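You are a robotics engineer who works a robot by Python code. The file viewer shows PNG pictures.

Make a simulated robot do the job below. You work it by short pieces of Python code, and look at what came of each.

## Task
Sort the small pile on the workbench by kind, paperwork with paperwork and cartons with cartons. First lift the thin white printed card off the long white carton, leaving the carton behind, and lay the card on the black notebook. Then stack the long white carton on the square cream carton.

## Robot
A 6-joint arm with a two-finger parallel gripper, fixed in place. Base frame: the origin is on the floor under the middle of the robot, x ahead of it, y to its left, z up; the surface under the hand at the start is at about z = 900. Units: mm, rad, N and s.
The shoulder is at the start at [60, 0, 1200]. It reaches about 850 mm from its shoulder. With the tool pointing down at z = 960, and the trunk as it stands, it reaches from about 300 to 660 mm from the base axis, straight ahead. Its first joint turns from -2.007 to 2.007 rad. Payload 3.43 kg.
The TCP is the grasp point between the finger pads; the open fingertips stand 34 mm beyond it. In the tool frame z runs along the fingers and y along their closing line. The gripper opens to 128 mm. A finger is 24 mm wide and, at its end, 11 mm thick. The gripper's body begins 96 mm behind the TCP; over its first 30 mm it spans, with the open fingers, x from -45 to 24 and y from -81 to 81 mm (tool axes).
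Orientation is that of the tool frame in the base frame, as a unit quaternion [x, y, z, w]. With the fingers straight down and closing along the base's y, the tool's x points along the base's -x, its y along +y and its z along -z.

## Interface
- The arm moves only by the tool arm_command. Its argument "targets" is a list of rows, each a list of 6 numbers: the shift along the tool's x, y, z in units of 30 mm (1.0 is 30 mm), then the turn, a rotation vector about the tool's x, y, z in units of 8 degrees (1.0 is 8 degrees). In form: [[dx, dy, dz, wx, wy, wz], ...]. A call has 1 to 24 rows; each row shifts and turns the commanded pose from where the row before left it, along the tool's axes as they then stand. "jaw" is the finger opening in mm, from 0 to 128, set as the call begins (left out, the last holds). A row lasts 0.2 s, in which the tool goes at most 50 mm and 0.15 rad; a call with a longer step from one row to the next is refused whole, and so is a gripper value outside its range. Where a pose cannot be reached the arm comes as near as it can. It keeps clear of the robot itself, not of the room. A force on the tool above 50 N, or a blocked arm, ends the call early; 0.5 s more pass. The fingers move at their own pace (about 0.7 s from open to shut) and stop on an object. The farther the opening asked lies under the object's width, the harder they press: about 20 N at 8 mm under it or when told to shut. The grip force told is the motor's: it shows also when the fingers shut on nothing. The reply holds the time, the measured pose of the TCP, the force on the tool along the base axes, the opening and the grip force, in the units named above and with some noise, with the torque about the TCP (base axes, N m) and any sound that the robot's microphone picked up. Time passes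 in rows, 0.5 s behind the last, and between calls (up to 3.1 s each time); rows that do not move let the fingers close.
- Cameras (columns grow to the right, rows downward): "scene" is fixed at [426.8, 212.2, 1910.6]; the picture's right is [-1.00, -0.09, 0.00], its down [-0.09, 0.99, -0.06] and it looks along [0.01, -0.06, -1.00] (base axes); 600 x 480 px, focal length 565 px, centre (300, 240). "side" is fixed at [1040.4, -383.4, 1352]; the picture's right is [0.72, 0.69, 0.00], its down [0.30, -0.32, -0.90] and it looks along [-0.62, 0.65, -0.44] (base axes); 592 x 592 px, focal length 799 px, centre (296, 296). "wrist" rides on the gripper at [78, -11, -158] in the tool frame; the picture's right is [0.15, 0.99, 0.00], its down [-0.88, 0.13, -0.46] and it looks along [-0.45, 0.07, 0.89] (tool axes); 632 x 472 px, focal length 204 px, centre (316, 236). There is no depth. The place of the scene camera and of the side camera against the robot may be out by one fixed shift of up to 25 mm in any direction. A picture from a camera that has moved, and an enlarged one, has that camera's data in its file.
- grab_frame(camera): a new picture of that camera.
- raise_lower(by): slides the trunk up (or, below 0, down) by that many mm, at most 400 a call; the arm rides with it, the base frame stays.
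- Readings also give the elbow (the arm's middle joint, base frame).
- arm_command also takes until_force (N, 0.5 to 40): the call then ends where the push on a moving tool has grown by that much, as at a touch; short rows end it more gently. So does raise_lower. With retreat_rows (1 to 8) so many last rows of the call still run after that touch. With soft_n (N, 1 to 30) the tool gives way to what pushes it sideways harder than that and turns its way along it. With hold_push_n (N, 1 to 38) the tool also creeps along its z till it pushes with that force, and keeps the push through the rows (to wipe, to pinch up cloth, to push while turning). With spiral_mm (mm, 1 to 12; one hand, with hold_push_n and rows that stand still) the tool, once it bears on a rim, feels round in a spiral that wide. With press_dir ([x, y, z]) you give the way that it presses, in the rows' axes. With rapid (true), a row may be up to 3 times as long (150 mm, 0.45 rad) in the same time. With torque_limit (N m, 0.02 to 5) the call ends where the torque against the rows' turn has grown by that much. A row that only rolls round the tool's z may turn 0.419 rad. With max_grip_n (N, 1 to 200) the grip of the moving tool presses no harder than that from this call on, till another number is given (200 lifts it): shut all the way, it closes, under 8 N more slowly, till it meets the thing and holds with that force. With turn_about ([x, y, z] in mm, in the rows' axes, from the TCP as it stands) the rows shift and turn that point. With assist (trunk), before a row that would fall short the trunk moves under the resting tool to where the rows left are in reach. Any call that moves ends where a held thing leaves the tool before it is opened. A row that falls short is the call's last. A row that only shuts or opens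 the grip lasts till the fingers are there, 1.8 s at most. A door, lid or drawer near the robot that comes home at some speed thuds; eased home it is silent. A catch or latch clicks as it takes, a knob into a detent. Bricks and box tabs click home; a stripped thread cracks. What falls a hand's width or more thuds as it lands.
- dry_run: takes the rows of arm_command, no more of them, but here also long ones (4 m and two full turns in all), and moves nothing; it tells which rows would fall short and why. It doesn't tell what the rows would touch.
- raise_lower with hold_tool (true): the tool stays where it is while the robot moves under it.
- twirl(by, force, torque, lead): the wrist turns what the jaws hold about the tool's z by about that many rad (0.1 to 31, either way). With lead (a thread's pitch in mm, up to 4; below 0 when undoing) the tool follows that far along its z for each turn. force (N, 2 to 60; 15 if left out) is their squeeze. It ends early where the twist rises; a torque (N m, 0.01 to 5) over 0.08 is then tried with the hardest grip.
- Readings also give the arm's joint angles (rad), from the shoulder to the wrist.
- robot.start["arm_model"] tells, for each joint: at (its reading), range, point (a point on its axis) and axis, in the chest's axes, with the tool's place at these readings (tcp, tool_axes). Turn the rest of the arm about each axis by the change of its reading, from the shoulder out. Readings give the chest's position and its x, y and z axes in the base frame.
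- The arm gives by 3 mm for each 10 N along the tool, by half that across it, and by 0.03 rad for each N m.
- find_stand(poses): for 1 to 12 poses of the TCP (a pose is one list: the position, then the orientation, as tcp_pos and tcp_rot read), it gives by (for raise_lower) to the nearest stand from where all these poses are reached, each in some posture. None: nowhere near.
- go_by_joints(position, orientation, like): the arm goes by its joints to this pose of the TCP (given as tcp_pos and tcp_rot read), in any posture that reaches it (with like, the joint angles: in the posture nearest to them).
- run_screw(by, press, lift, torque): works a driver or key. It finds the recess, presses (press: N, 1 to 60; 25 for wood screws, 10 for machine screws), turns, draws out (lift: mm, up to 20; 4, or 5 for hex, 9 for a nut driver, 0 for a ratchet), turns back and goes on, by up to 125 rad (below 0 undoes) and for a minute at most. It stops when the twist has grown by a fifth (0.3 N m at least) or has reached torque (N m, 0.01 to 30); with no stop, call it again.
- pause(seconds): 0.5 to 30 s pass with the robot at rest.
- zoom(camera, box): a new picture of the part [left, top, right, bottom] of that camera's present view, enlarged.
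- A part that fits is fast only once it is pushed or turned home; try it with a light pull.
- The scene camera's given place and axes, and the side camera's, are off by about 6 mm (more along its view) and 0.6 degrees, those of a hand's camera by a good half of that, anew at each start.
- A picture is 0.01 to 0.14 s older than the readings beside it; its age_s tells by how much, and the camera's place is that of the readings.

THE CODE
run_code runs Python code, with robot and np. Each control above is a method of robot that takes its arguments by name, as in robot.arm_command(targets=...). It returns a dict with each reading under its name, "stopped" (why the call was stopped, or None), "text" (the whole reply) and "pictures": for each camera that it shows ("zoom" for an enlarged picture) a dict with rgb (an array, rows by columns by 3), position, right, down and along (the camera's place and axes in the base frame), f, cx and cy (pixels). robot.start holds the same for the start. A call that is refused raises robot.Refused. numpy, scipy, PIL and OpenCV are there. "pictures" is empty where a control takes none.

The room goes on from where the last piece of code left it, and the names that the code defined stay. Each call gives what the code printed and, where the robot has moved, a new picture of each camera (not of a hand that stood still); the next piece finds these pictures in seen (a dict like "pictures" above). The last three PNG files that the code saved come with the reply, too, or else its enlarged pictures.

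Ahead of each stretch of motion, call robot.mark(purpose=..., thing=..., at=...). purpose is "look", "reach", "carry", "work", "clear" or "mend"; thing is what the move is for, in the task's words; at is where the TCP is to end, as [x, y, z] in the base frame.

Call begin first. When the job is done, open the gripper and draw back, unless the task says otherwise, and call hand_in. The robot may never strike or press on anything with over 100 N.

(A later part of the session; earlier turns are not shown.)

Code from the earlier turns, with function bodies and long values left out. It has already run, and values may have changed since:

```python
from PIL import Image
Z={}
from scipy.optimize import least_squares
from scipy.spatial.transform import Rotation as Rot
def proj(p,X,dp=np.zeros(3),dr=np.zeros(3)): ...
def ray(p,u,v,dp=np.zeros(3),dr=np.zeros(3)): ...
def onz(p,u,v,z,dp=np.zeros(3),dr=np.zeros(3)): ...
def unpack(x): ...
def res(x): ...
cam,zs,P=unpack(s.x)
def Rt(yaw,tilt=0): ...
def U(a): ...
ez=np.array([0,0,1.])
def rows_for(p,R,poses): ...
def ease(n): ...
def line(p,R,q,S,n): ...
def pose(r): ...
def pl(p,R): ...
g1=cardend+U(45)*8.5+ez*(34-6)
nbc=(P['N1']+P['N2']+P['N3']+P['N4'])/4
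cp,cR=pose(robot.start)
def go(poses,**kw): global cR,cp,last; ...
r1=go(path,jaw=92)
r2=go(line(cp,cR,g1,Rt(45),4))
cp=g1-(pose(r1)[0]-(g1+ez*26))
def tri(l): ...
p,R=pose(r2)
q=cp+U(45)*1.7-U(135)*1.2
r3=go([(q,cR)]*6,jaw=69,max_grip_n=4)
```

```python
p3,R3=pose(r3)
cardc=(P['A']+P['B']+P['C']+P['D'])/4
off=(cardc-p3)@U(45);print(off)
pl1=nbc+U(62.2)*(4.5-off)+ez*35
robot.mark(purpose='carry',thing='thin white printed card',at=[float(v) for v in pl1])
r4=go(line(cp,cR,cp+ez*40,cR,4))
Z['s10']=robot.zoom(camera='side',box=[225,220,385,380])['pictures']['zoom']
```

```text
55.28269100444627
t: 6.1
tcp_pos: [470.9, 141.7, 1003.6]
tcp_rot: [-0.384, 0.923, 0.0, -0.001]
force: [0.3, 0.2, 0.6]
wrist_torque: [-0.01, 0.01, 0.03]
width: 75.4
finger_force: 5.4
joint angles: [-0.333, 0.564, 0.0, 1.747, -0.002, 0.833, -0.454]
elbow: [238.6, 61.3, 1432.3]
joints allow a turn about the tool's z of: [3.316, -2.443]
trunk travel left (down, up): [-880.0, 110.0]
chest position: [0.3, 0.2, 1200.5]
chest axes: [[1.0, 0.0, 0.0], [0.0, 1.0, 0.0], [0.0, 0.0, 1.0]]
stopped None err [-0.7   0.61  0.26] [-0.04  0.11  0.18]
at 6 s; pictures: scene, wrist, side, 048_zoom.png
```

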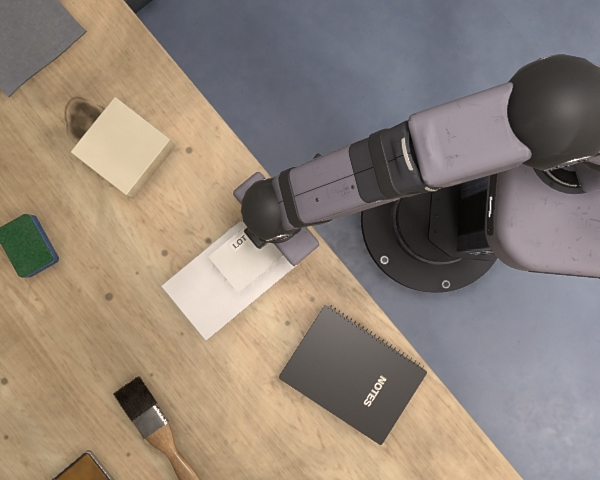

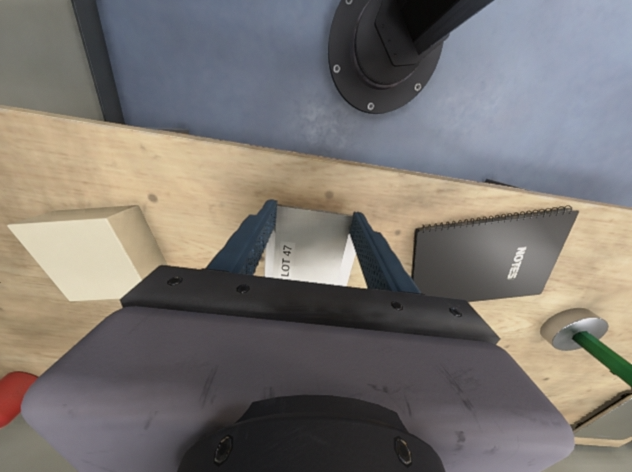

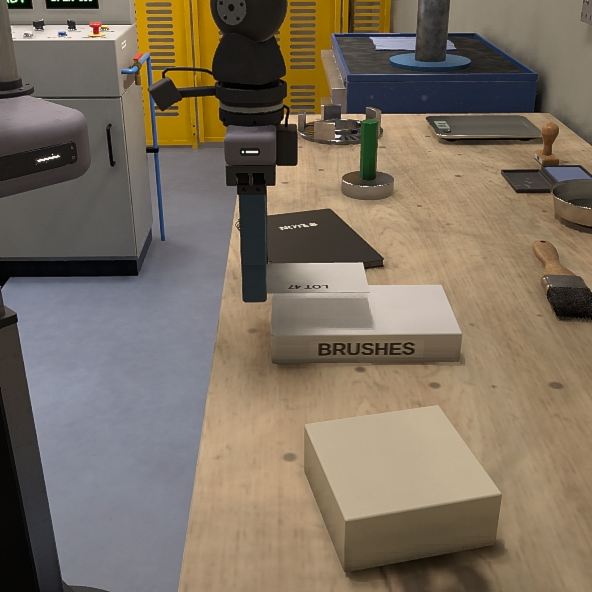

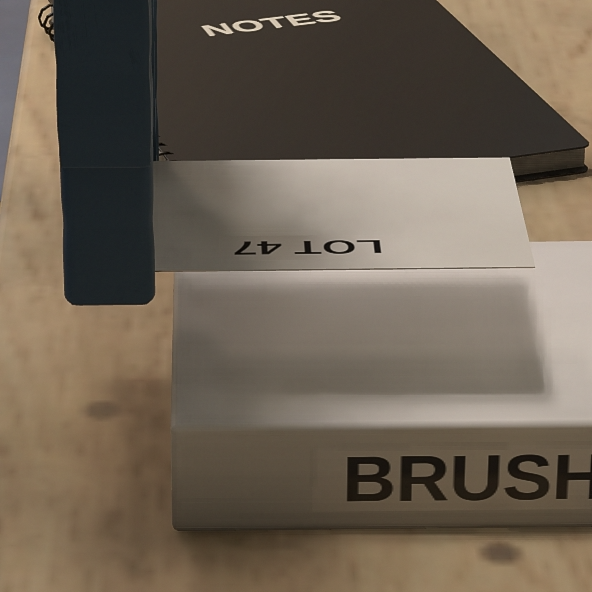

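```python
def bez(pts,R,S,n,rs=lambda s:s):
    from math import comb
    pts=np.array(pts);m=len(pts)-1;tt=np.linspace(0,1,400)
    C=sum(np.outer(comb(m,i)*tt**i*(1-tt)**(m-i),pts[i]) for i in range(m+1))
    L=np.r_[0,np.cumsum(np.linalg.norm(np.diff(C,axis=0),axis=1))];L/=L[-1]
    rv=(R.inv()*S).as_rotvec()
    return [(np.array([np.interp(s,L,C[:,k]) for k in range(3)]),R*Rot.from_rotvec(rv*rs(s))) for s in ease(n)]
Rp=Rt(62.2,-2.3);pl1=pl1+U(62.2)*1.1
e=pl1+ez*9
path=bez([cp,cp*.5+e*.5+ez*30,e+ez*45,e],cR,Rp,11)
print(robot.dry_run(targets=rows_for(cp,cR,path))['text'])
r5=go(path)
Z['w11']=robot.zoom(camera='wrist',box=[205,140,425,305])['pictures']['zoom']
Z['s11']=robot.zoom(camera='side',box=[225,160,395,330])['pictures']['zoom']
```

```text
every row is in reach
t: 8.0
tcp_pos: [327.8, 308.5, 990.3]
tcp_rot: [-0.491, 0.871, -0.01, -0.015]
force: [0.6, 0.1, 0.2]
wrist_torque: [-0.03, -0.08, -0.02]
width: 70.1
finger_force: 0.0
joint angles: [-0.859, 0.543, 0.0, 1.836, -0.014, 0.798, -0.161]
elbow: [180.1, 137.4, 1435.9]
joints allow a turn about the tool's z of: [3.142, -2.793]
trunk travel left (down, up): [-880.0, 110.0]
chest position: [-0.1, 1.5, 1200.7]
chest axes: [[1.0, 0.0, 0.0001], [0.0, 1.0, -0.0006], [-0.0001, 0.0006, 1.0]]
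stopped in row 9: the held thing left the tool; the commanded pose is now the measured one
stopped stopped in row 9: the held thing left the tool; the commanded pose is now the measured one err [ 25.15 -23.71  33.21] [ 0.13 -0.25 -3.38]
at 8 s; pictures: scene, wrist, side, 052_zoom.png, 053_zoom.png
```

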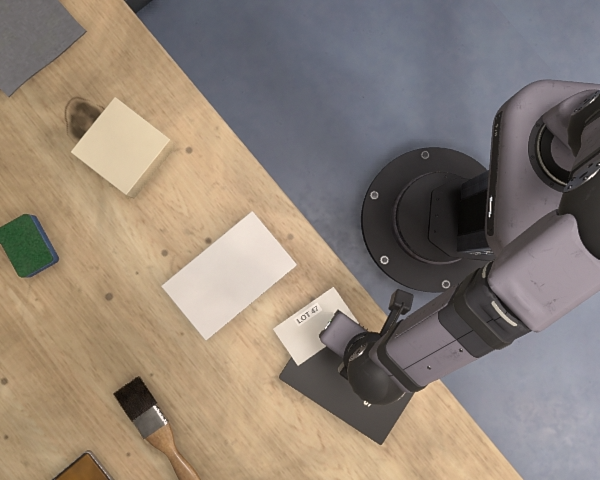

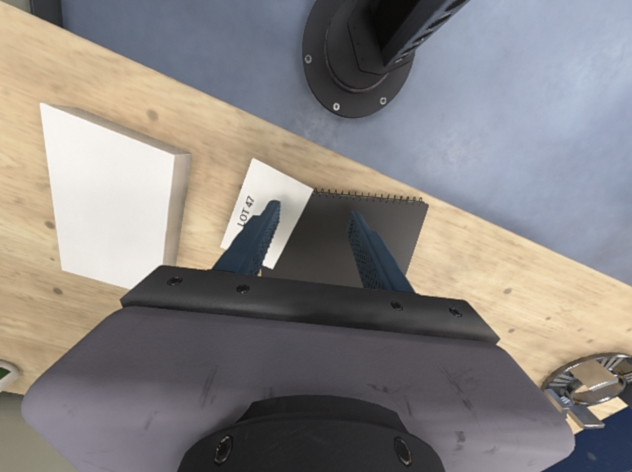

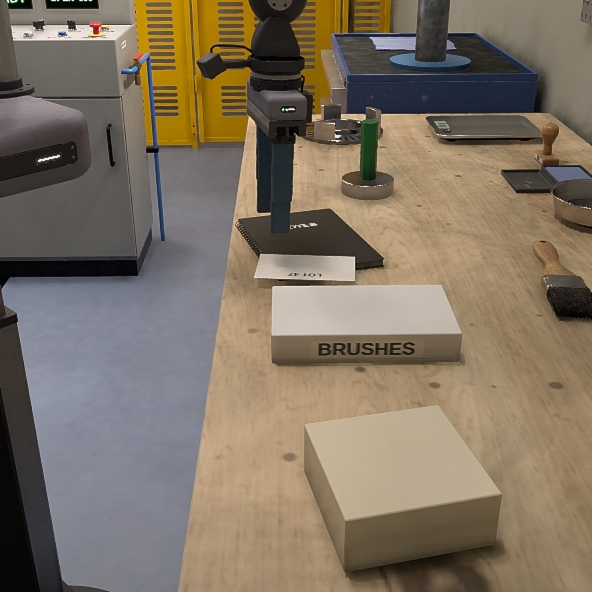

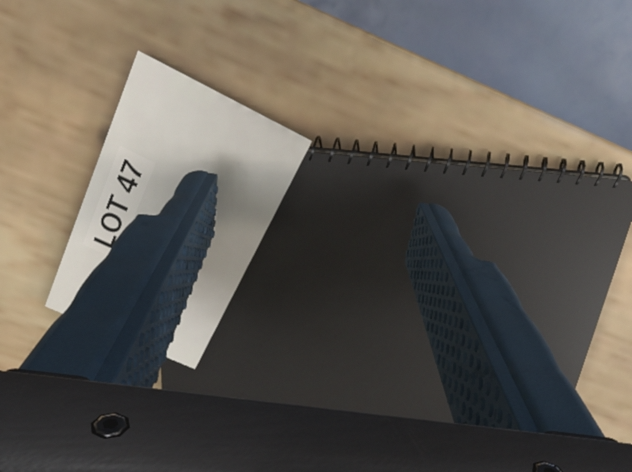

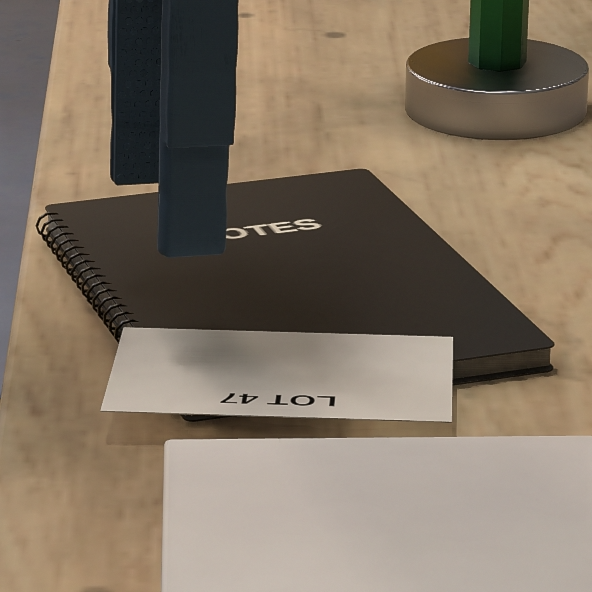

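```python
Z['s12']=robot.zoom(camera='side',box=[248,210,363,325])['pictures']['zoom']
Z['c12']=robot.zoom(camera='scene',box=[260,278,380,374])['pictures']['zoom']
Z['w12']=robot.zoom(camera='wrist',box=[185,150,355,277])['pictures']['zoom']
print({k:v for k,v in Z['w12'].items() if k!='rgb'})
```

```text
{'position': array([ 300.3,  240.3, 1151.2]), 'right': array([-0.92,  0.39,  0.  ]), 'down': array([0.35, 0.84, 0.42]), 'along': array([ 0.16,  0.39, -0.91]), 'f': 759.4, 'cx': 487.0, 'cy': 319.6, 'age_s': 0.045}
at 8 s; pictures: 055_zoom.png, 056_zoom.png, 057_zoom.png
```

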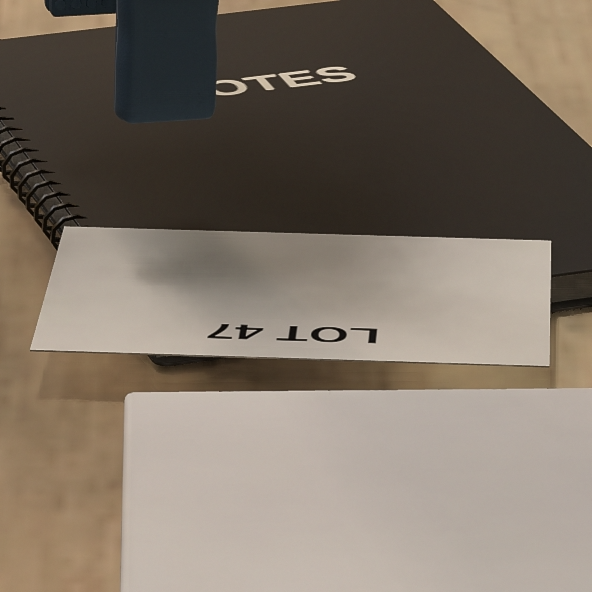

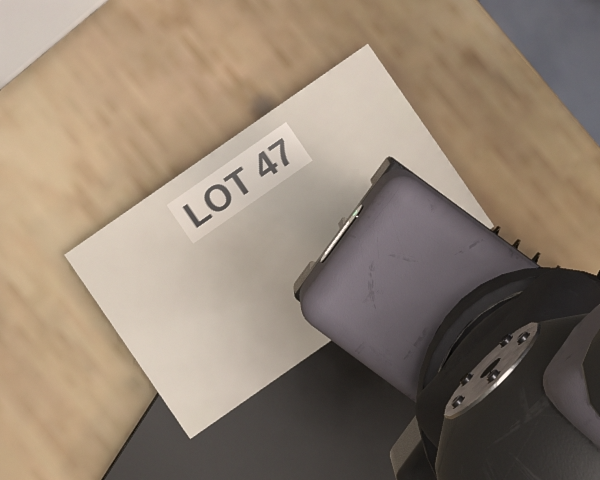

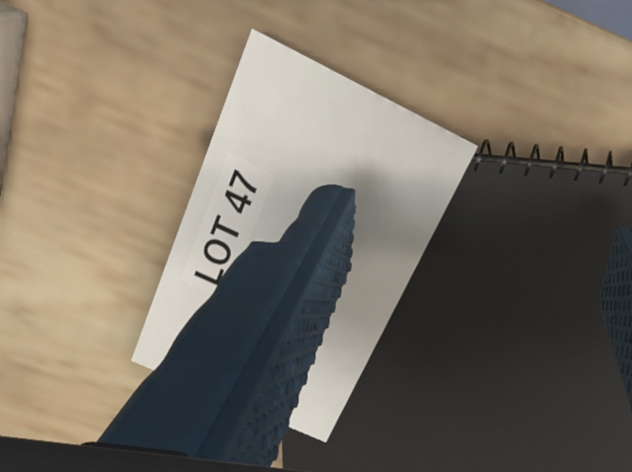

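```python
o2={'A':[('s12',30,350),('c12',367.5,44),('w12',251,29)],'B':[('s12',64,226),('w12',478,146)],'C':[('s12',549.5,366),('c12',64,255),('w12',131,360)],'D':[('s12',551,240.5),('c12',190,439),('w12',327,442)]}
cam['w']=(np.zeros(3),np.zeros(3))
for n,l in o2.items():
    print(n,tri([ray(Z[k],u,v,*cam[k[0]]) for k,u,v in l]), tri([ray(Z[k],u,v,*cam[k[0]]) for k,u,v in l[:2]]))
loc={'A':[-1,-1,0],'B':[-1,1,0],'C':[1,-1,0],'D':[1,1,0]}
def cardfit(o2,x0,ww=.2):
    def f(x):
        r=[]
        for n,l in o2.items():
            X=x[:3]+Rot.from_euler('ZYX',x[3:],degrees=True).apply(np.array(loc[n])*[62.9,37.75,0])
            for k,u,v in l:r+=list((proj(Z[k],X,*cam[k[0]])-[u,v])*(ww if k[0]=='w' else 1))
        return r
    s=least_squares(f,x0);print(s.x,s.fun)
    Q={n:s.x[:3]+Rot.from_euler('ZYX',s.x[3:],degrees=True).apply(np.array(loc[n])*[62.9,37.75,0]) for n in loc}
    for n in Q:print(n,Q[n],'nb frame',((Q[n]-nbc)@U(62.2)).round(1),((Q[n]-nbc)@U(152.2)).round(1))
    return s.x,Q
cx_,Q=cardfit(o2,[400,290,915,40,0,0],0.05)
print((cx_[:3]-nbc)@U(62.2),(cx_[:3]-nbc)@U(152.2))
```

```text
A [371.48 230.18 913.65] [372.16 230.33 914.17]
B [323.01 287.24 914.64] [323.01 287.24 914.64]
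C [468.16 311.   912.45] [469.01 311.34 914.04]
D [419.59 369.01 912.85] [420.42 369.32 914.49]
[396.37 299.72 914.45  39.97   0.12   0.44] [ 0.9  -0.14 -0.58  0.08 -0.25  0.3   1.12  0.08 -0.12  0.38 -0.27  0.    1.11 -0.64 -0.26  0.47 -0.27 -0.23  0.89 -0.96 -0.2   0.48]
A [372.4  230.39 914.29] nb frame -107.2 -109.2
B [323.91 288.25 914.86] nb frame -78.7 -39.3
C [468.82 311.19 914.03] nb frame 9.2 -156.8
D [420.33 369.06 914.6 ] nb frame 37.8 -86.9
-34.71353938274121 -98.05558298054679
at 8 s; pictures: none, as the robot has not moved
```

```python
p4,R4=pose(r4)
for n in 'CD':
    X=P[n]+(p4-p3)+U(135)*1.2
    print(n,proj(Z['s9'],P[n]+U(135)*1.2,*cam['s']),proj(Z['s10'],X,*cam['s']))
for k,l in (('s12',[(30,350),(549.5,366),(64,226),(551,240.5)]),('c12',[(367.5,44),(64,255),(190,439),(64,255)])):
    q=[onz(Z[k],*uv,914.4,*cam[k[0]]) for uv in l]
    print(k,np.linalg.norm(q[0]-q[1]),np.linalg.norm(q[2]-q[3]))
Image.fromarray(np.hstack([Z['s9']['rgb'][150:380,40:580],Z['s10']['rgb'][97:327,40:580]])).resize((1620,345)).save('cmp.png')
g2=cx_[:3]+ez*(34-7.5)
path=line(cp,cR,g2+ez*14,Rt(130),13)
print(np.abs(rows_for(cp,cR,path)).max(0))
print(robot.dry_run(targets=rows_for(cp,cR,path))['text'])
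```

```text
C [527.33 316.5 ] [534.58 264.11]
D [501.15 201.29] [507.31 156.11]
s12 126.03370235596842 126.29930238320722
c12 126.3849397735515 75.68639187222782
[0.1  0.25 0.13 0.02 0.03 0.98]
every row is in reach
at 8 s; pictures: scene, wrist, side, cmp.png
```

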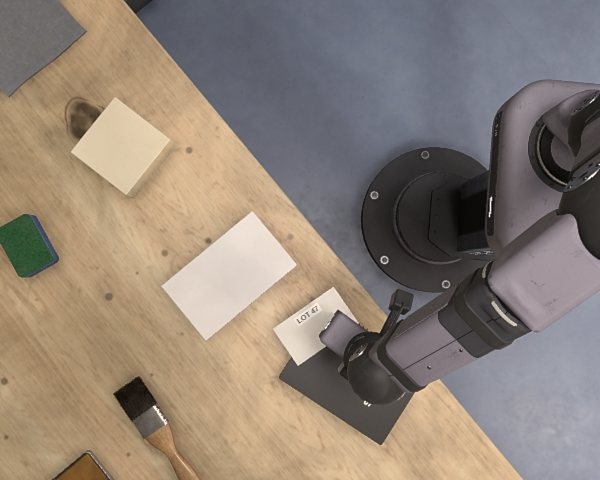

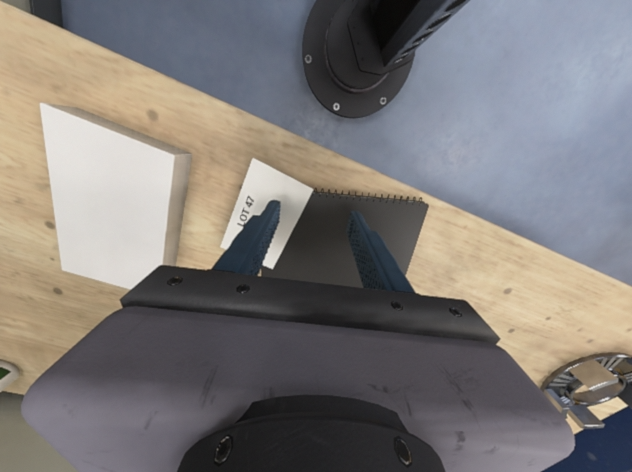

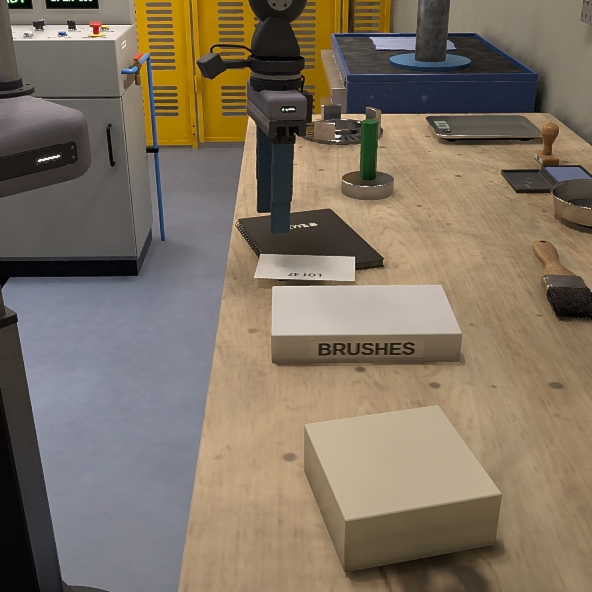

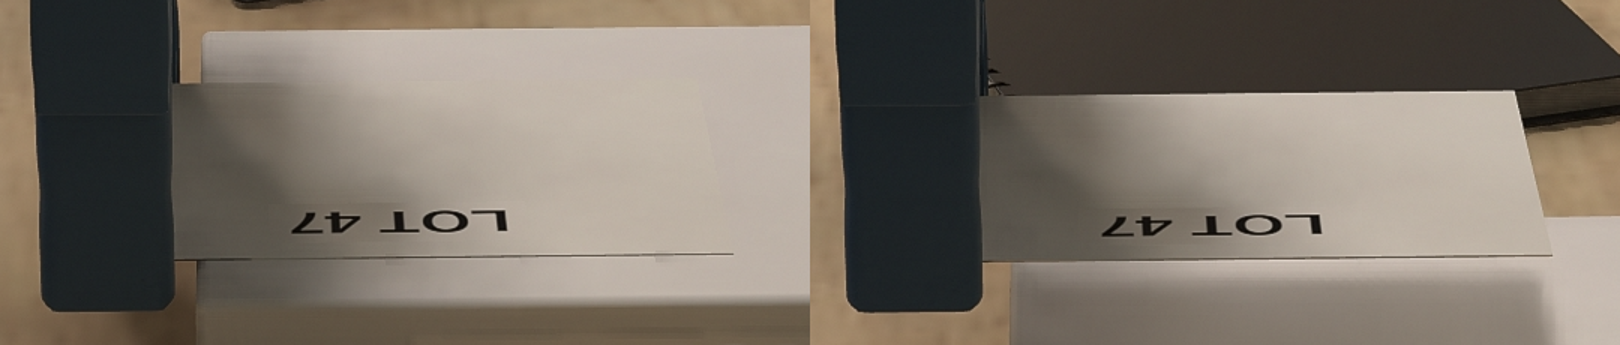

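```python
robot.mark(purpose='mend',thing='thin white printed card',at=[float(v) for v in g2])
e=g2+ez*13
path=bez([cp,np.r_[e[:2],cp[2]],e+ez*30,e+ez*6],cR,Rt(130),13)+[(e+ez*3,Rt(130)),(e+ez*1,Rt(130)),(e,Rt(130))]
r6=go(path,jaw=128,max_grip_n=200)
Z['s13']=robot.zoom(camera='side',box=[238,195,373,330])['pictures']['zoom']
Z['w13']=robot.zoom(camera='wrist',box=[230,155,400,282])['pictures']['zoom']
```

```text
t: 11.5
tcp_pos: [396.6, 299.3, 952.1]
tcp_rot: [0.906, -0.423, 0.001, 0.003]
force: [-0.2, 1.2, -1.0]
wrist_torque: [-0.01, 0.01, 0.01]
width: 127.8
finger_force: 0.0
joint angles: [-0.728, 0.71, 0.0, 1.682, -0.003, 0.754, -1.538]
elbow: [224.4, 147.2, 1405.5]
joints allow a turn about the tool's z of: [4.538, -1.396]
trunk travel left (down, up): [-880.0, 110.0]
chest position: [-0.4, -0.6, 1200.8]
chest axes: [[1.0, 0.0, 0.0], [0.0, 1.0, 0.0], [0.0, 0.0, 1.0]]
stopped None err [ 0.23 -0.42 -1.85] [-0.36  0.04 -0.05]
at 12 s; pictures: scene, wrist, side, 061_zoom.png, 062_zoom.png
```

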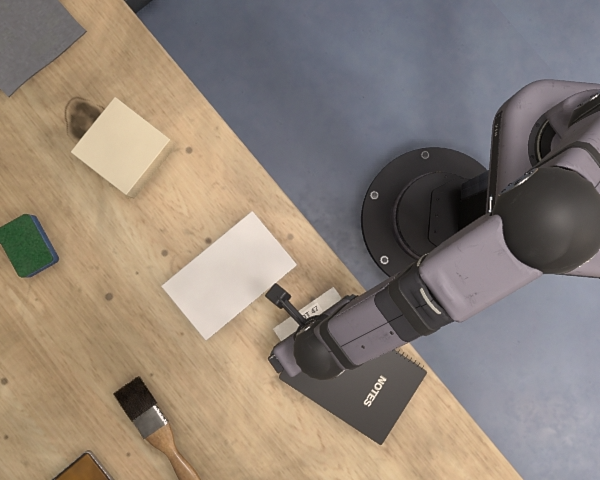

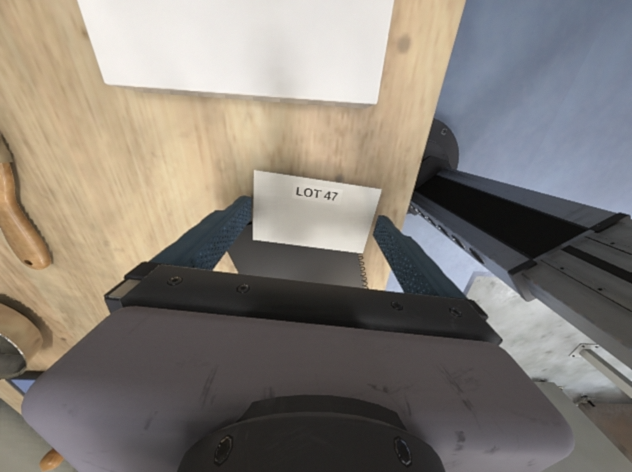

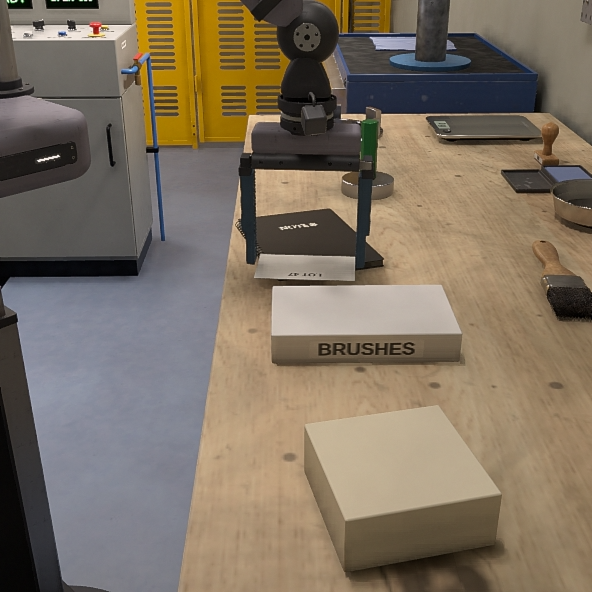

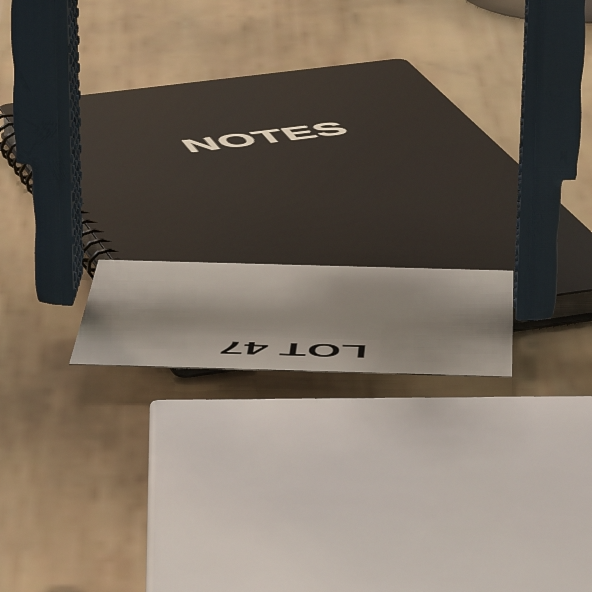

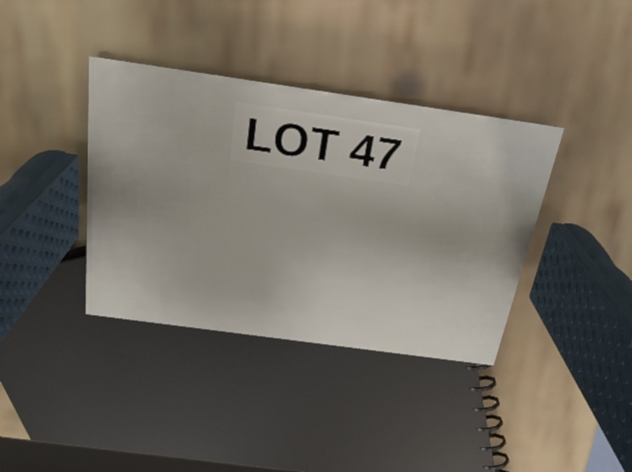

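```python
s0=U(40)*.5
r7=go([(cp+s0-ez*1.5,cR),(cp+s0-ez*4.5,cR),(cp+s0-ez*8,cR),(cp+s0-ez*11,cR)],until_force=5)
Z['s14']=robot.zoom(camera='side',box=[238,195,373,330])['pictures']['zoom']
Z['w14']=robot.zoom(camera='wrist',box=[230,155,400,282])['pictures']['zoom']
```

```text
t: 12.8
tcp_pos: [398.3, 299.4, 943.7]
tcp_rot: [0.906, -0.423, 0.0, 0.003]
force: [-0.5, 0.4, -0.3]
wrist_torque: [0.01, -0.02, -0.03]
width: 127.8
finger_force: 0.0
joint angles: [-0.726, 0.737, 0.0, 1.674, -0.003, 0.737, -1.539]
elbow: [227.2, 149.3, 1395.3]
joints allow a turn about the tool's z of: [4.538, -1.396]
trunk travel left (down, up): [-880.0, 110.0]
chest position: [-0.5, -0.6, 1200.8]
chest axes: [[1.0, 0.0, 0.0], [0.0, 1.0, 0.0], [0.0, 0.0, 1.0]]
stopped None err [ 1.55 -0.64  0.75] [-0.31  0.15 -0.05]
at 13 s; pictures: scene, wrist, side, 065_zoom.png, 066_zoom.png
```

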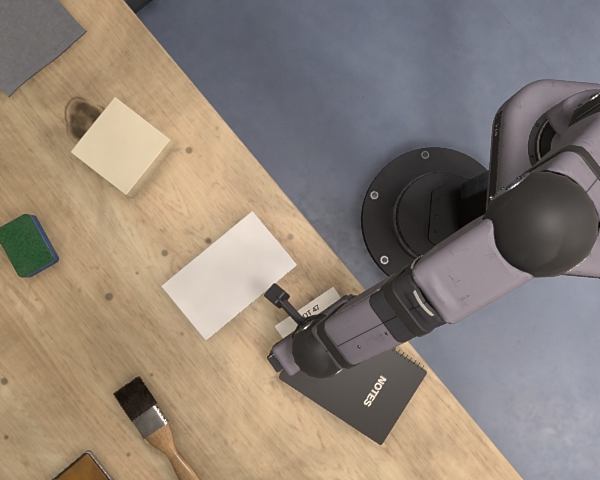

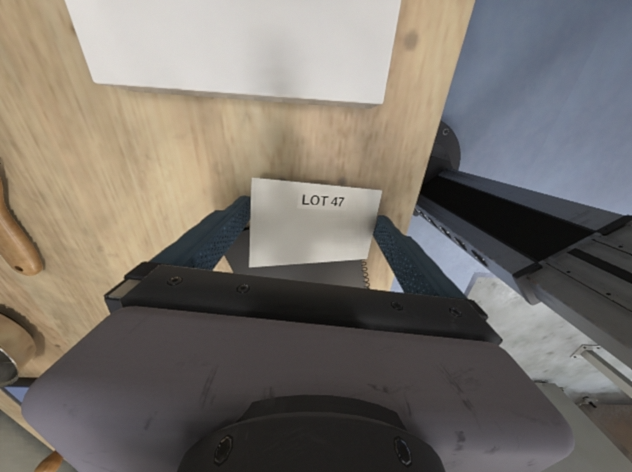

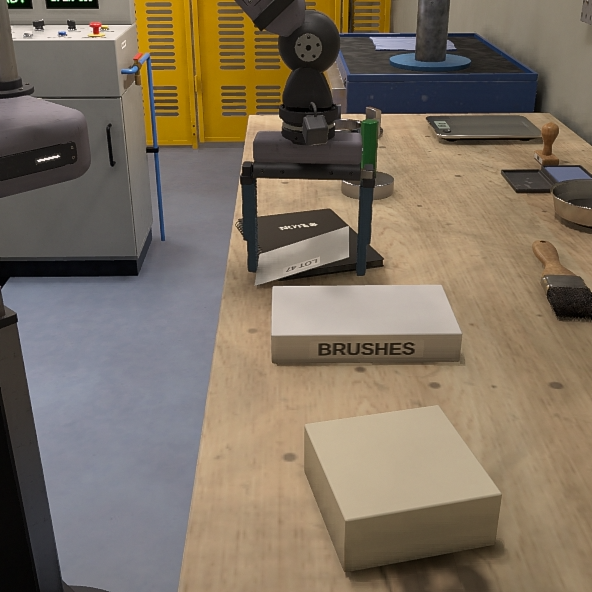

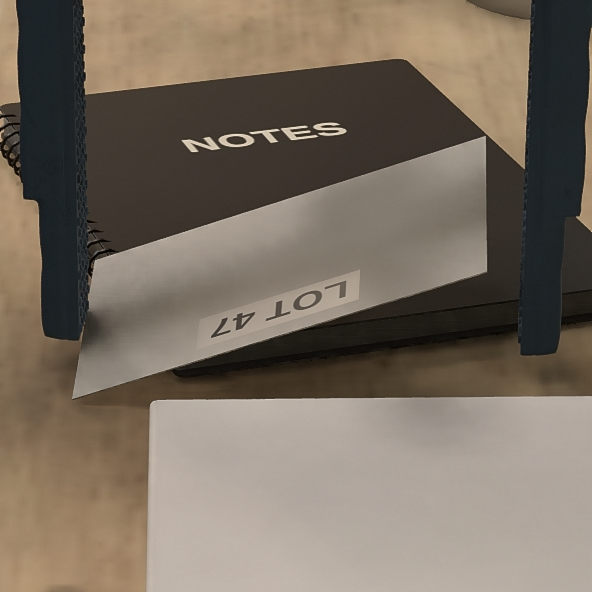

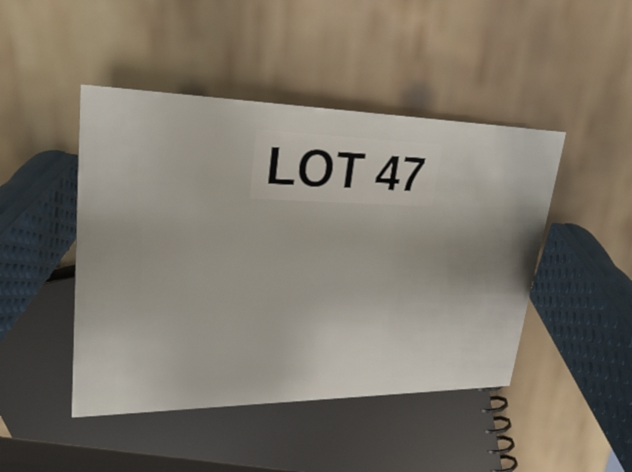

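```python
q=cp-U(40)*1.3-ez*1.0
r8=go([(q,cR),(q,cR)])
Z['s15']=robot.zoom(camera='side',box=[238,195,373,330])['pictures']['zoom']
Z['w15']=robot.zoom(camera='wrist',box=[230,155,400,282])['pictures']['zoom']
```

```text
t: 13.5
tcp_pos: [397.6, 299.5, 943.2]
tcp_rot: [0.906, -0.423, 0.001, 0.003]
force: [-0.3, 0.2, 0.5]
wrist_torque: [0.01, 0.02, 0.03]
width: 127.8
finger_force: 0.1
joint angles: [-0.728, 0.737, 0.0, 1.679, -0.003, 0.731, -1.538]
elbow: [225.3, 148.5, 1394.2]
joints allow a turn about the tool's z of: [4.538, -1.396]
trunk travel left (down, up): [-880.0, 110.0]
chest position: [-0.5, -0.7, 1200.8]
chest axes: [[1.0, 0.0, 0.0001], [0.0, 1.0, 0.0], [-0.0001, 0.0, 1.0]]
stopped None err [1.85 0.29 1.25] [-0.36  0.04 -0.05]
at 14 s; pictures: scene, wrist, side, 069_zoom.png, 070_zoom.png
```

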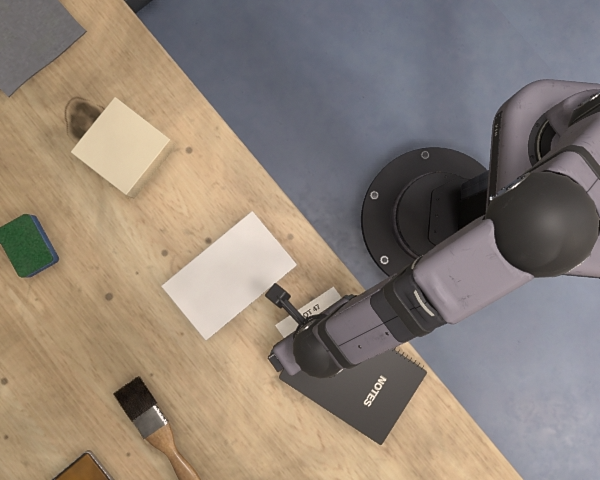

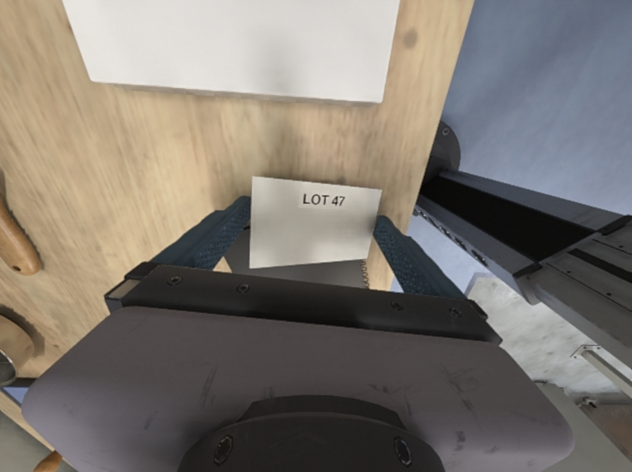

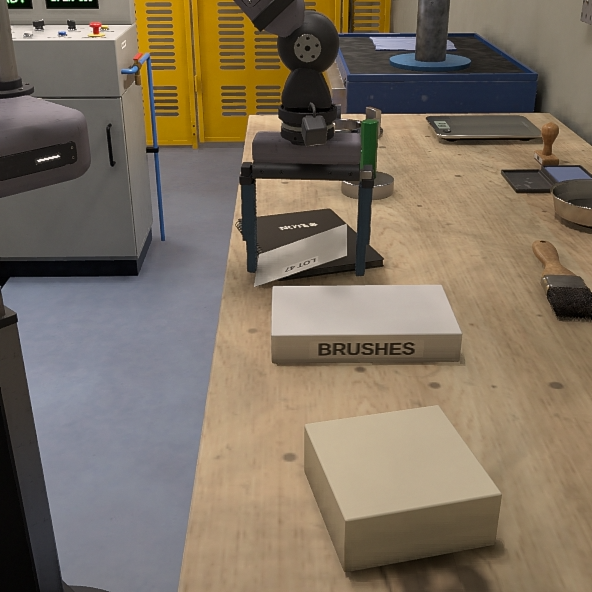

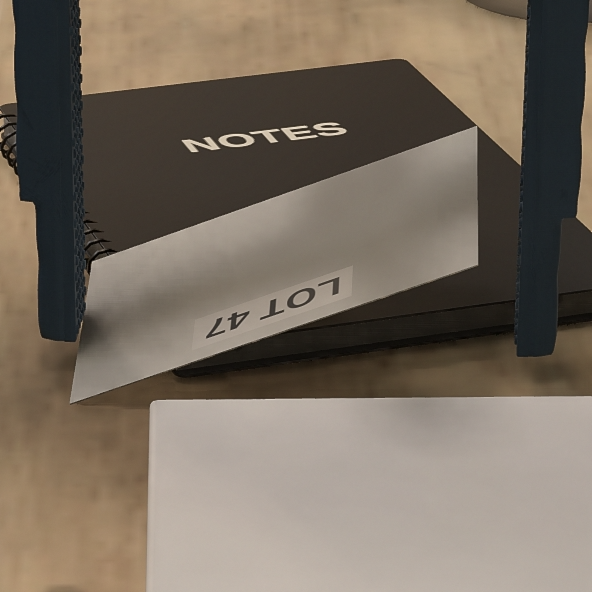

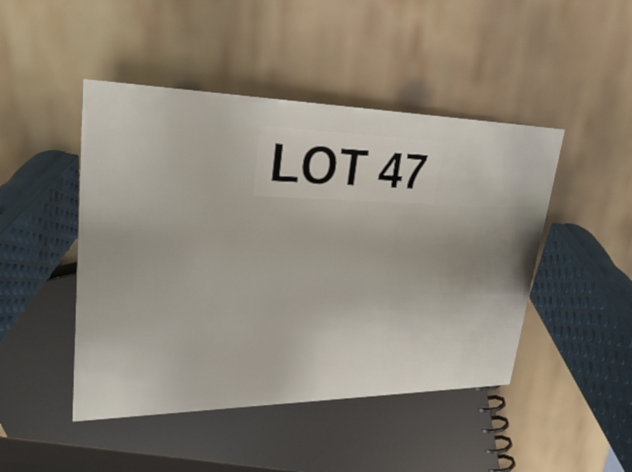

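```python
piv=cp+U(40)*64-ez*34;p0,R0=cp.copy(),cR
def rock(deg,sh,dz=0):
    W=Rot.from_rotvec(U(130)*np.radians(deg));return (piv+W.apply(p0-piv)-U(40)*sh+ez*dz,W*R0)
r9=go([rock(1.8,0),rock(3.5,0),rock(3.7,2.5),rock(3.5,5),rock(2.3,6,-.3),rock(1.1,7,-.7),rock(0,7.5,-1)],until_force=8)
Z['s16']=robot.zoom(camera='side',box=[238,195,373,330])['pictures']['zoom']
Z['w16']=robot.zoom(camera='wrist',box=[230,155,400,282])['pictures']['zoom']
```

```text
t: 15.4
tcp_pos: [389.4, 294.5, 942.9]
tcp_rot: [0.906, -0.422, 0.0, -0.001]
force: [0.5, -0.8, 0.1]
wrist_torque: [0.0, 0.0, -0.01]
width: 127.8
finger_force: 0.1
joint angles: [-0.728, 0.71, 0.0, 1.733, 0.0, 0.7, -1.541]
elbow: [222.9, 147.2, 1401.7]
joints allow a turn about the tool's z of: [4.538, -1.396]
trunk travel left (down, up): [-880.0, 110.0]
chest position: [-0.6, -0.7, 1200.8]
chest axes: [[1.0, 0.0, 0.0002], [0.0, 1.0, 0.0001], [-0.0002, -0.0001, 1.0]]
stopped None err [-0.61  0.11  1.95] [ 0.1  -0.05  0.05]
at 15 s; pictures: scene, wrist, side, 073_zoom.png, 074_zoom.png
```

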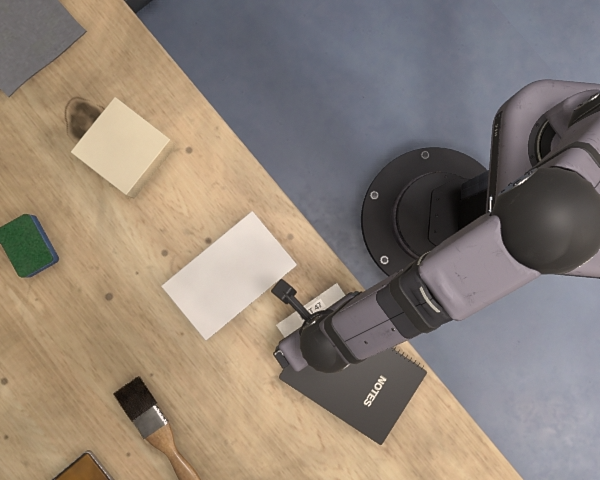

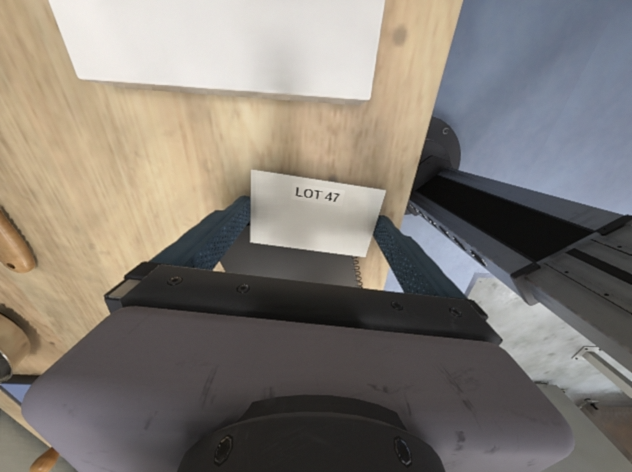

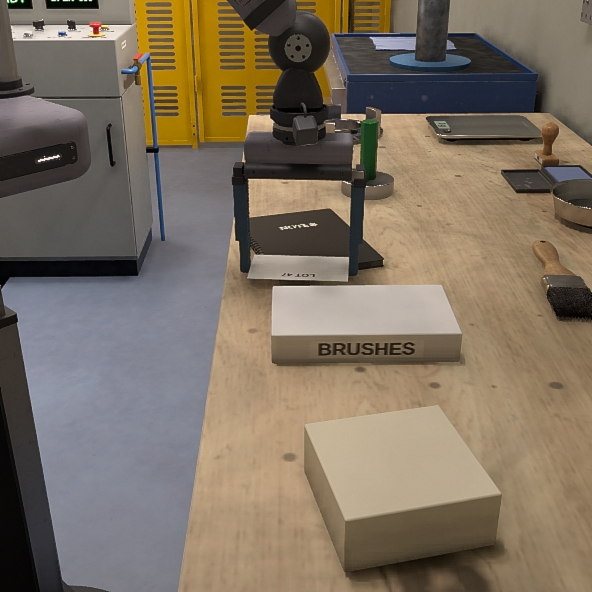

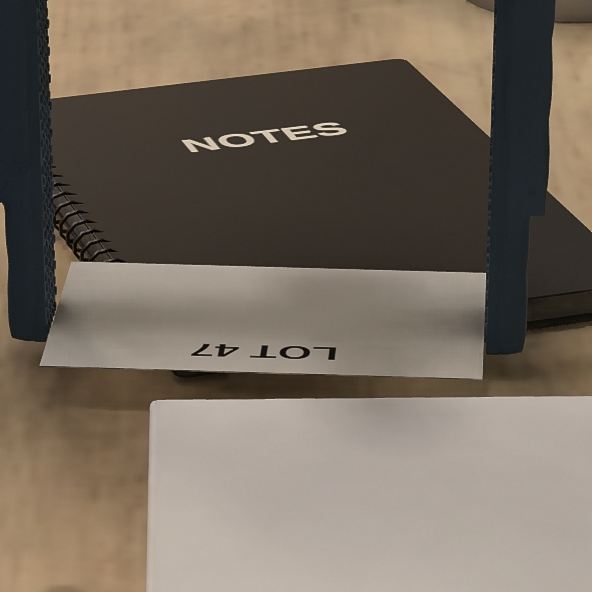

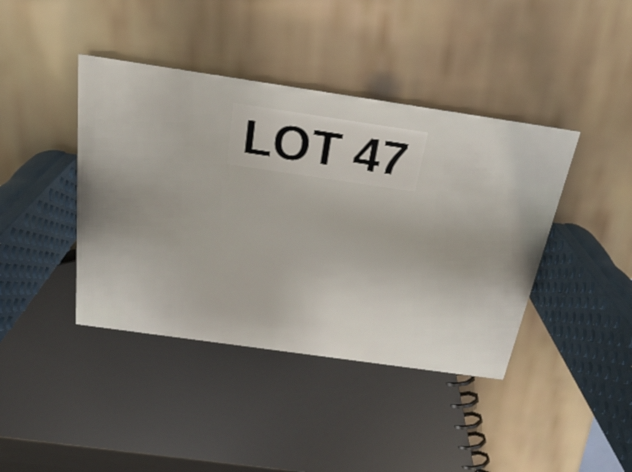

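```python
r10=go([(cp,cR)],jaw=123)
Z['s17']=robot.zoom(camera='side',box=[232,195,367,330])['pictures']['zoom']
```

```text
t: 15.7
tcp_pos: [389.6, 294.4, 942.5]
tcp_rot: [0.906, -0.422, 0.0, -0.002]
force: [0.2, 0.0, 0.2]
mean force: [0.07, 0.33, 0.48]
wrist_torque: [-0.01, 0.04, -0.05]
width: 126.6
finger_force: 7.2
joint angles: [-0.728, 0.71, 0.0, 1.733, 0.0, 0.698, -1.541]
elbow: [227.1, 144.8, 1402.0]
joints allow a turn about the tool's z of: [4.538, -1.396]
trunk travel left (down, up): [-880.0, 110.0]
chest position: [-0.5, -0.7, 1200.8]
chest axes: [[1.0, 0.0, 0.0001], [0.0, 1.0, 0.0001], [-0.0001, -0.0001, 1.0]]
stopped None err [-0.41  0.01  1.55] [ 0.21 -0.1   0.05]
at 16 s; pictures: scene, wrist, side, 077_zoom.png
```

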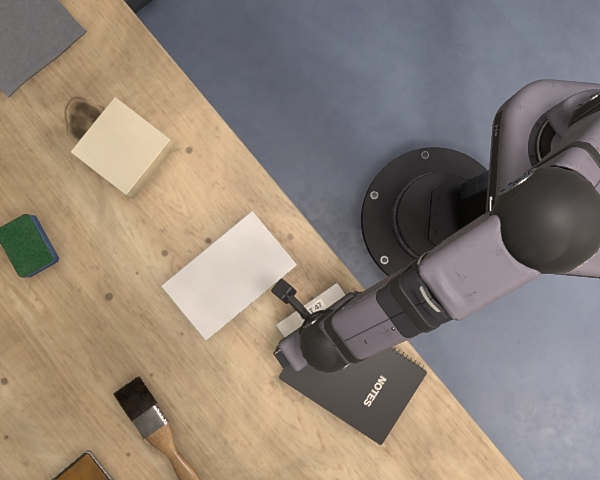

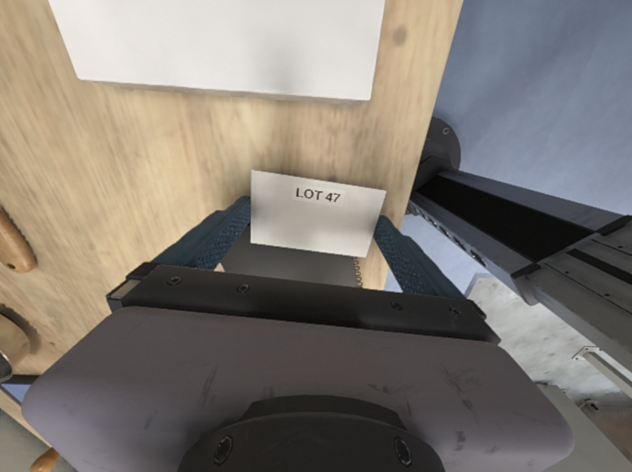

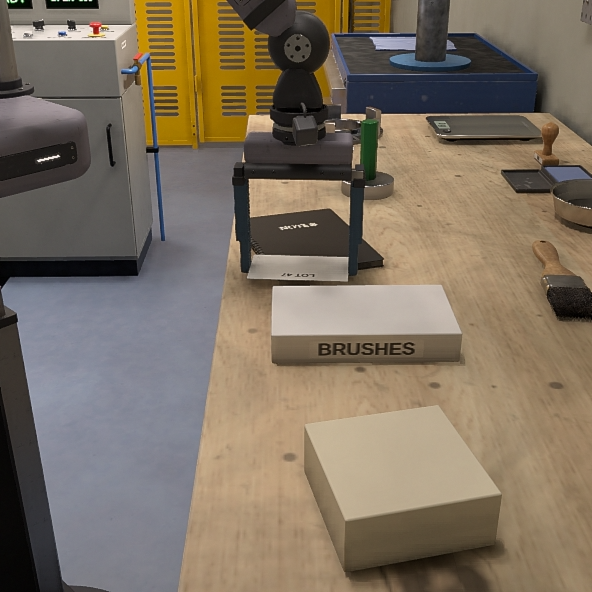

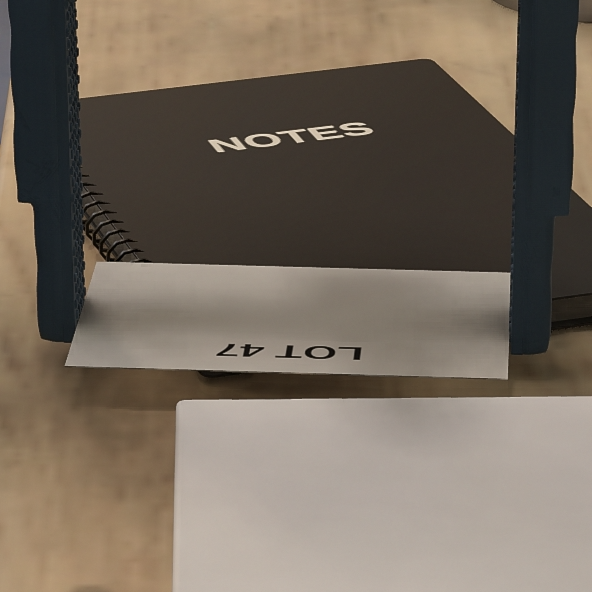

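```python
pl2=np.r_[nbc[:2],913.5+34]+U(62.2)*3
robot.mark(purpose='mend',thing='thin white printed card',at=[float(v) for v in pl2])
a=cp+ez*17
e=pl2+ez*5
path=[(cp+ez*4,cR),(cp+ez*11,cR),(a,cR)]+bez([a,a+ez*6+(e-a)*.1,e+ez*12-(e-a)*.2,e],cR,Rt(62.2),15,rs=lambda s:s**1.15)
print(np.abs(rows_for(cp,cR,path)).max(0),[round(p[2]-34) for p,_ in path])
r11=go(path)
Z['s18']=robot.zoom(camera='side',box=[225,160,395,330])['pictures']['zoom']
```

```text
[0.32 0.2  0.23 0.   0.   0.84] [911, 918, 924, 925, 926, 927, 927, 928, 928, 928, 928, 927, 926, 925, 923, 921, 920, 918]
t: 19.8
tcp_pos: [327.2, 377.6, 954.2]
tcp_rot: [-0.516, 0.857, 0.0, 0.001]
force: [0.1, -0.8, 0.6]
wrist_torque: [-0.02, 0.0, 0.02]
width: 126.5
finger_force: 7.6
joint angles: [-0.955, 0.738, 0.0, 1.628, -0.003, 0.775, -0.126]
elbow: [191.2, 183.6, 1395.1]
joints allow a turn about the tool's z of: [3.142, -2.793]
trunk travel left (down, up): [-880.0, 110.0]
chest position: [-0.4, -0.6, 1200.8]
chest axes: [[1.0, 0.0, 0.0], [0.0, 1.0, 0.0], [0.0, 0.0, 1.0]]
stopped None err [-0.02 -1.21  1.7 ] [ 0.06 -0.1  -0.1 ]
at 20 s; pictures: scene, wrist, side, 080_zoom.png
```

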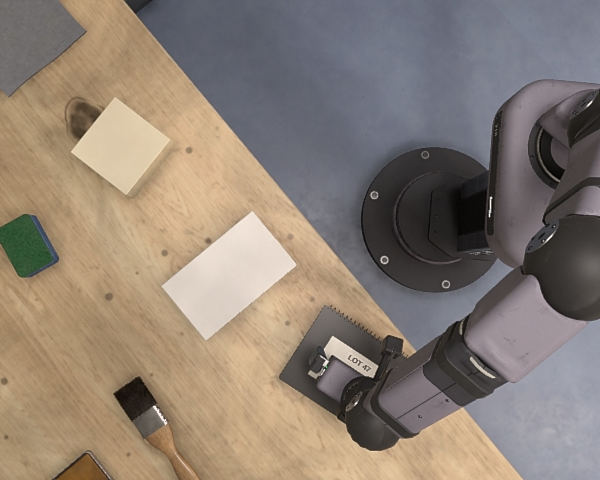

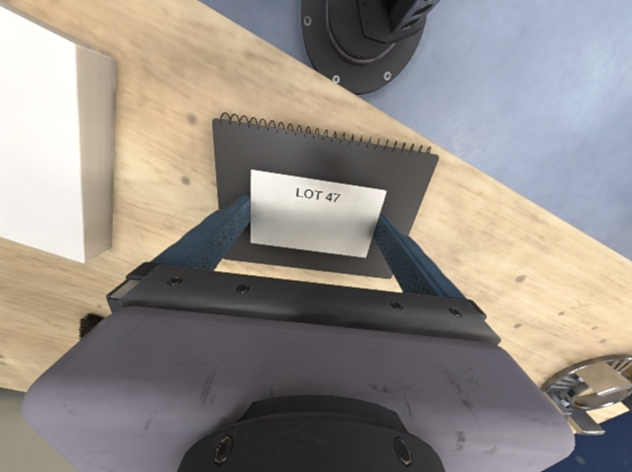

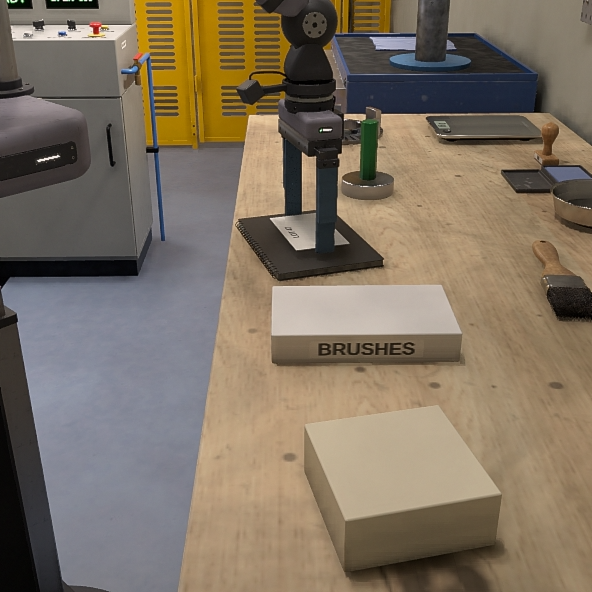

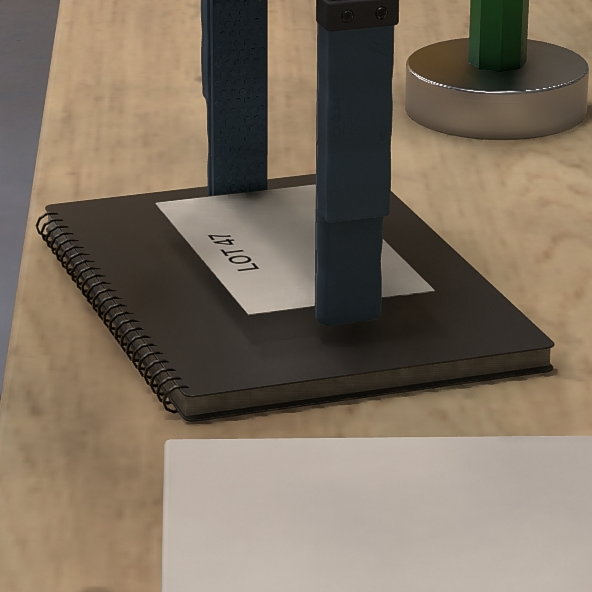

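```python
r12=go([(cp-ez*d,cR) for d in (3,5,6.5,8)],until_force=3)
robot.mark(purpose='clear',thing='thin white printed card',at=[float(v) for v in pl2+ez*40])
r13=go([(cp,cR)]*2,jaw=128)
Z['s19']=robot.zoom(camera='side',box=[225,160,395,330])['pictures']['zoom']
Z['w19']=robot.zoom(camera='wrist',box=[230,155,400,282])['pictures']['zoom']
```

```text
t: 21.3
tcp_pos: [328.7, 376.4, 947.1]
tcp_rot: [-0.516, 0.857, 0.0, 0.001]
force: [0.6, -0.2, 0.4]
wrist_torque: [0.04, 0.02, -0.02]
width: 126.5
finger_force: 7.9
joint angles: [-0.951, 0.754, 0.0, 1.625, -0.002, 0.763, -0.129]
elbow: [194.7, 185.7, 1394.3]
joints allow a turn about the tool's z of: [3.142, -2.793]
trunk travel left (down, up): [-880.0, 110.0]
chest position: [-0.5, -0.7, 1200.7]
chest axes: [[1.0, 0.0, 0.0001], [0.0, 1.0, 0.0001], [-0.0001, -0.0001, 1.0]]
stopped in row 4: the force on the tool changed by as much as was asked; the commanded pose now lies on the row's line, as far along as the tool got
stopped stopped in row 4: the force on the tool changed by as much as was asked; the commanded pose now lies on the row's line, as far along as the tool got err [ 1.48 -2.41  2.6 ] [ 0.06 -0.1  -0.1 ]
t: 21.9
tcp_pos: [328.6, 376.3, 947.1]
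tcp_rot: [-0.516, 0.857, 0.0, 0.001]
force: [0.8, -0.8, -0.6]
mean force: [0.4, -0.17, 0.59]
wrist_torque: [-0.02, 0.04, 0.01]
width: 128.1
finger_force: 0.1
joint angles: [-0.951, 0.754, 0.0, 1.627, -0.002, 0.763, -0.131]
elbow: [194.7, 185.7, 1394.3]
joints allow a turn about the tool's z of: [3.142, -2.793]
trunk travel left (down, up): [-880.0, 110.0]
chest position: [-0.4, -0.6, 1200.8]
chest axes: [[1.0, 0.0, 0.0], [0.0, 1.0, 0.0], [0.0, 0.0, 1.0]]
stopped None err [-0.1 -0.1  0. ] [0. 0. 0.]
at 22 s; pictures: scene, wrist, side, 084_zoom.png, 085_zoom.png
```

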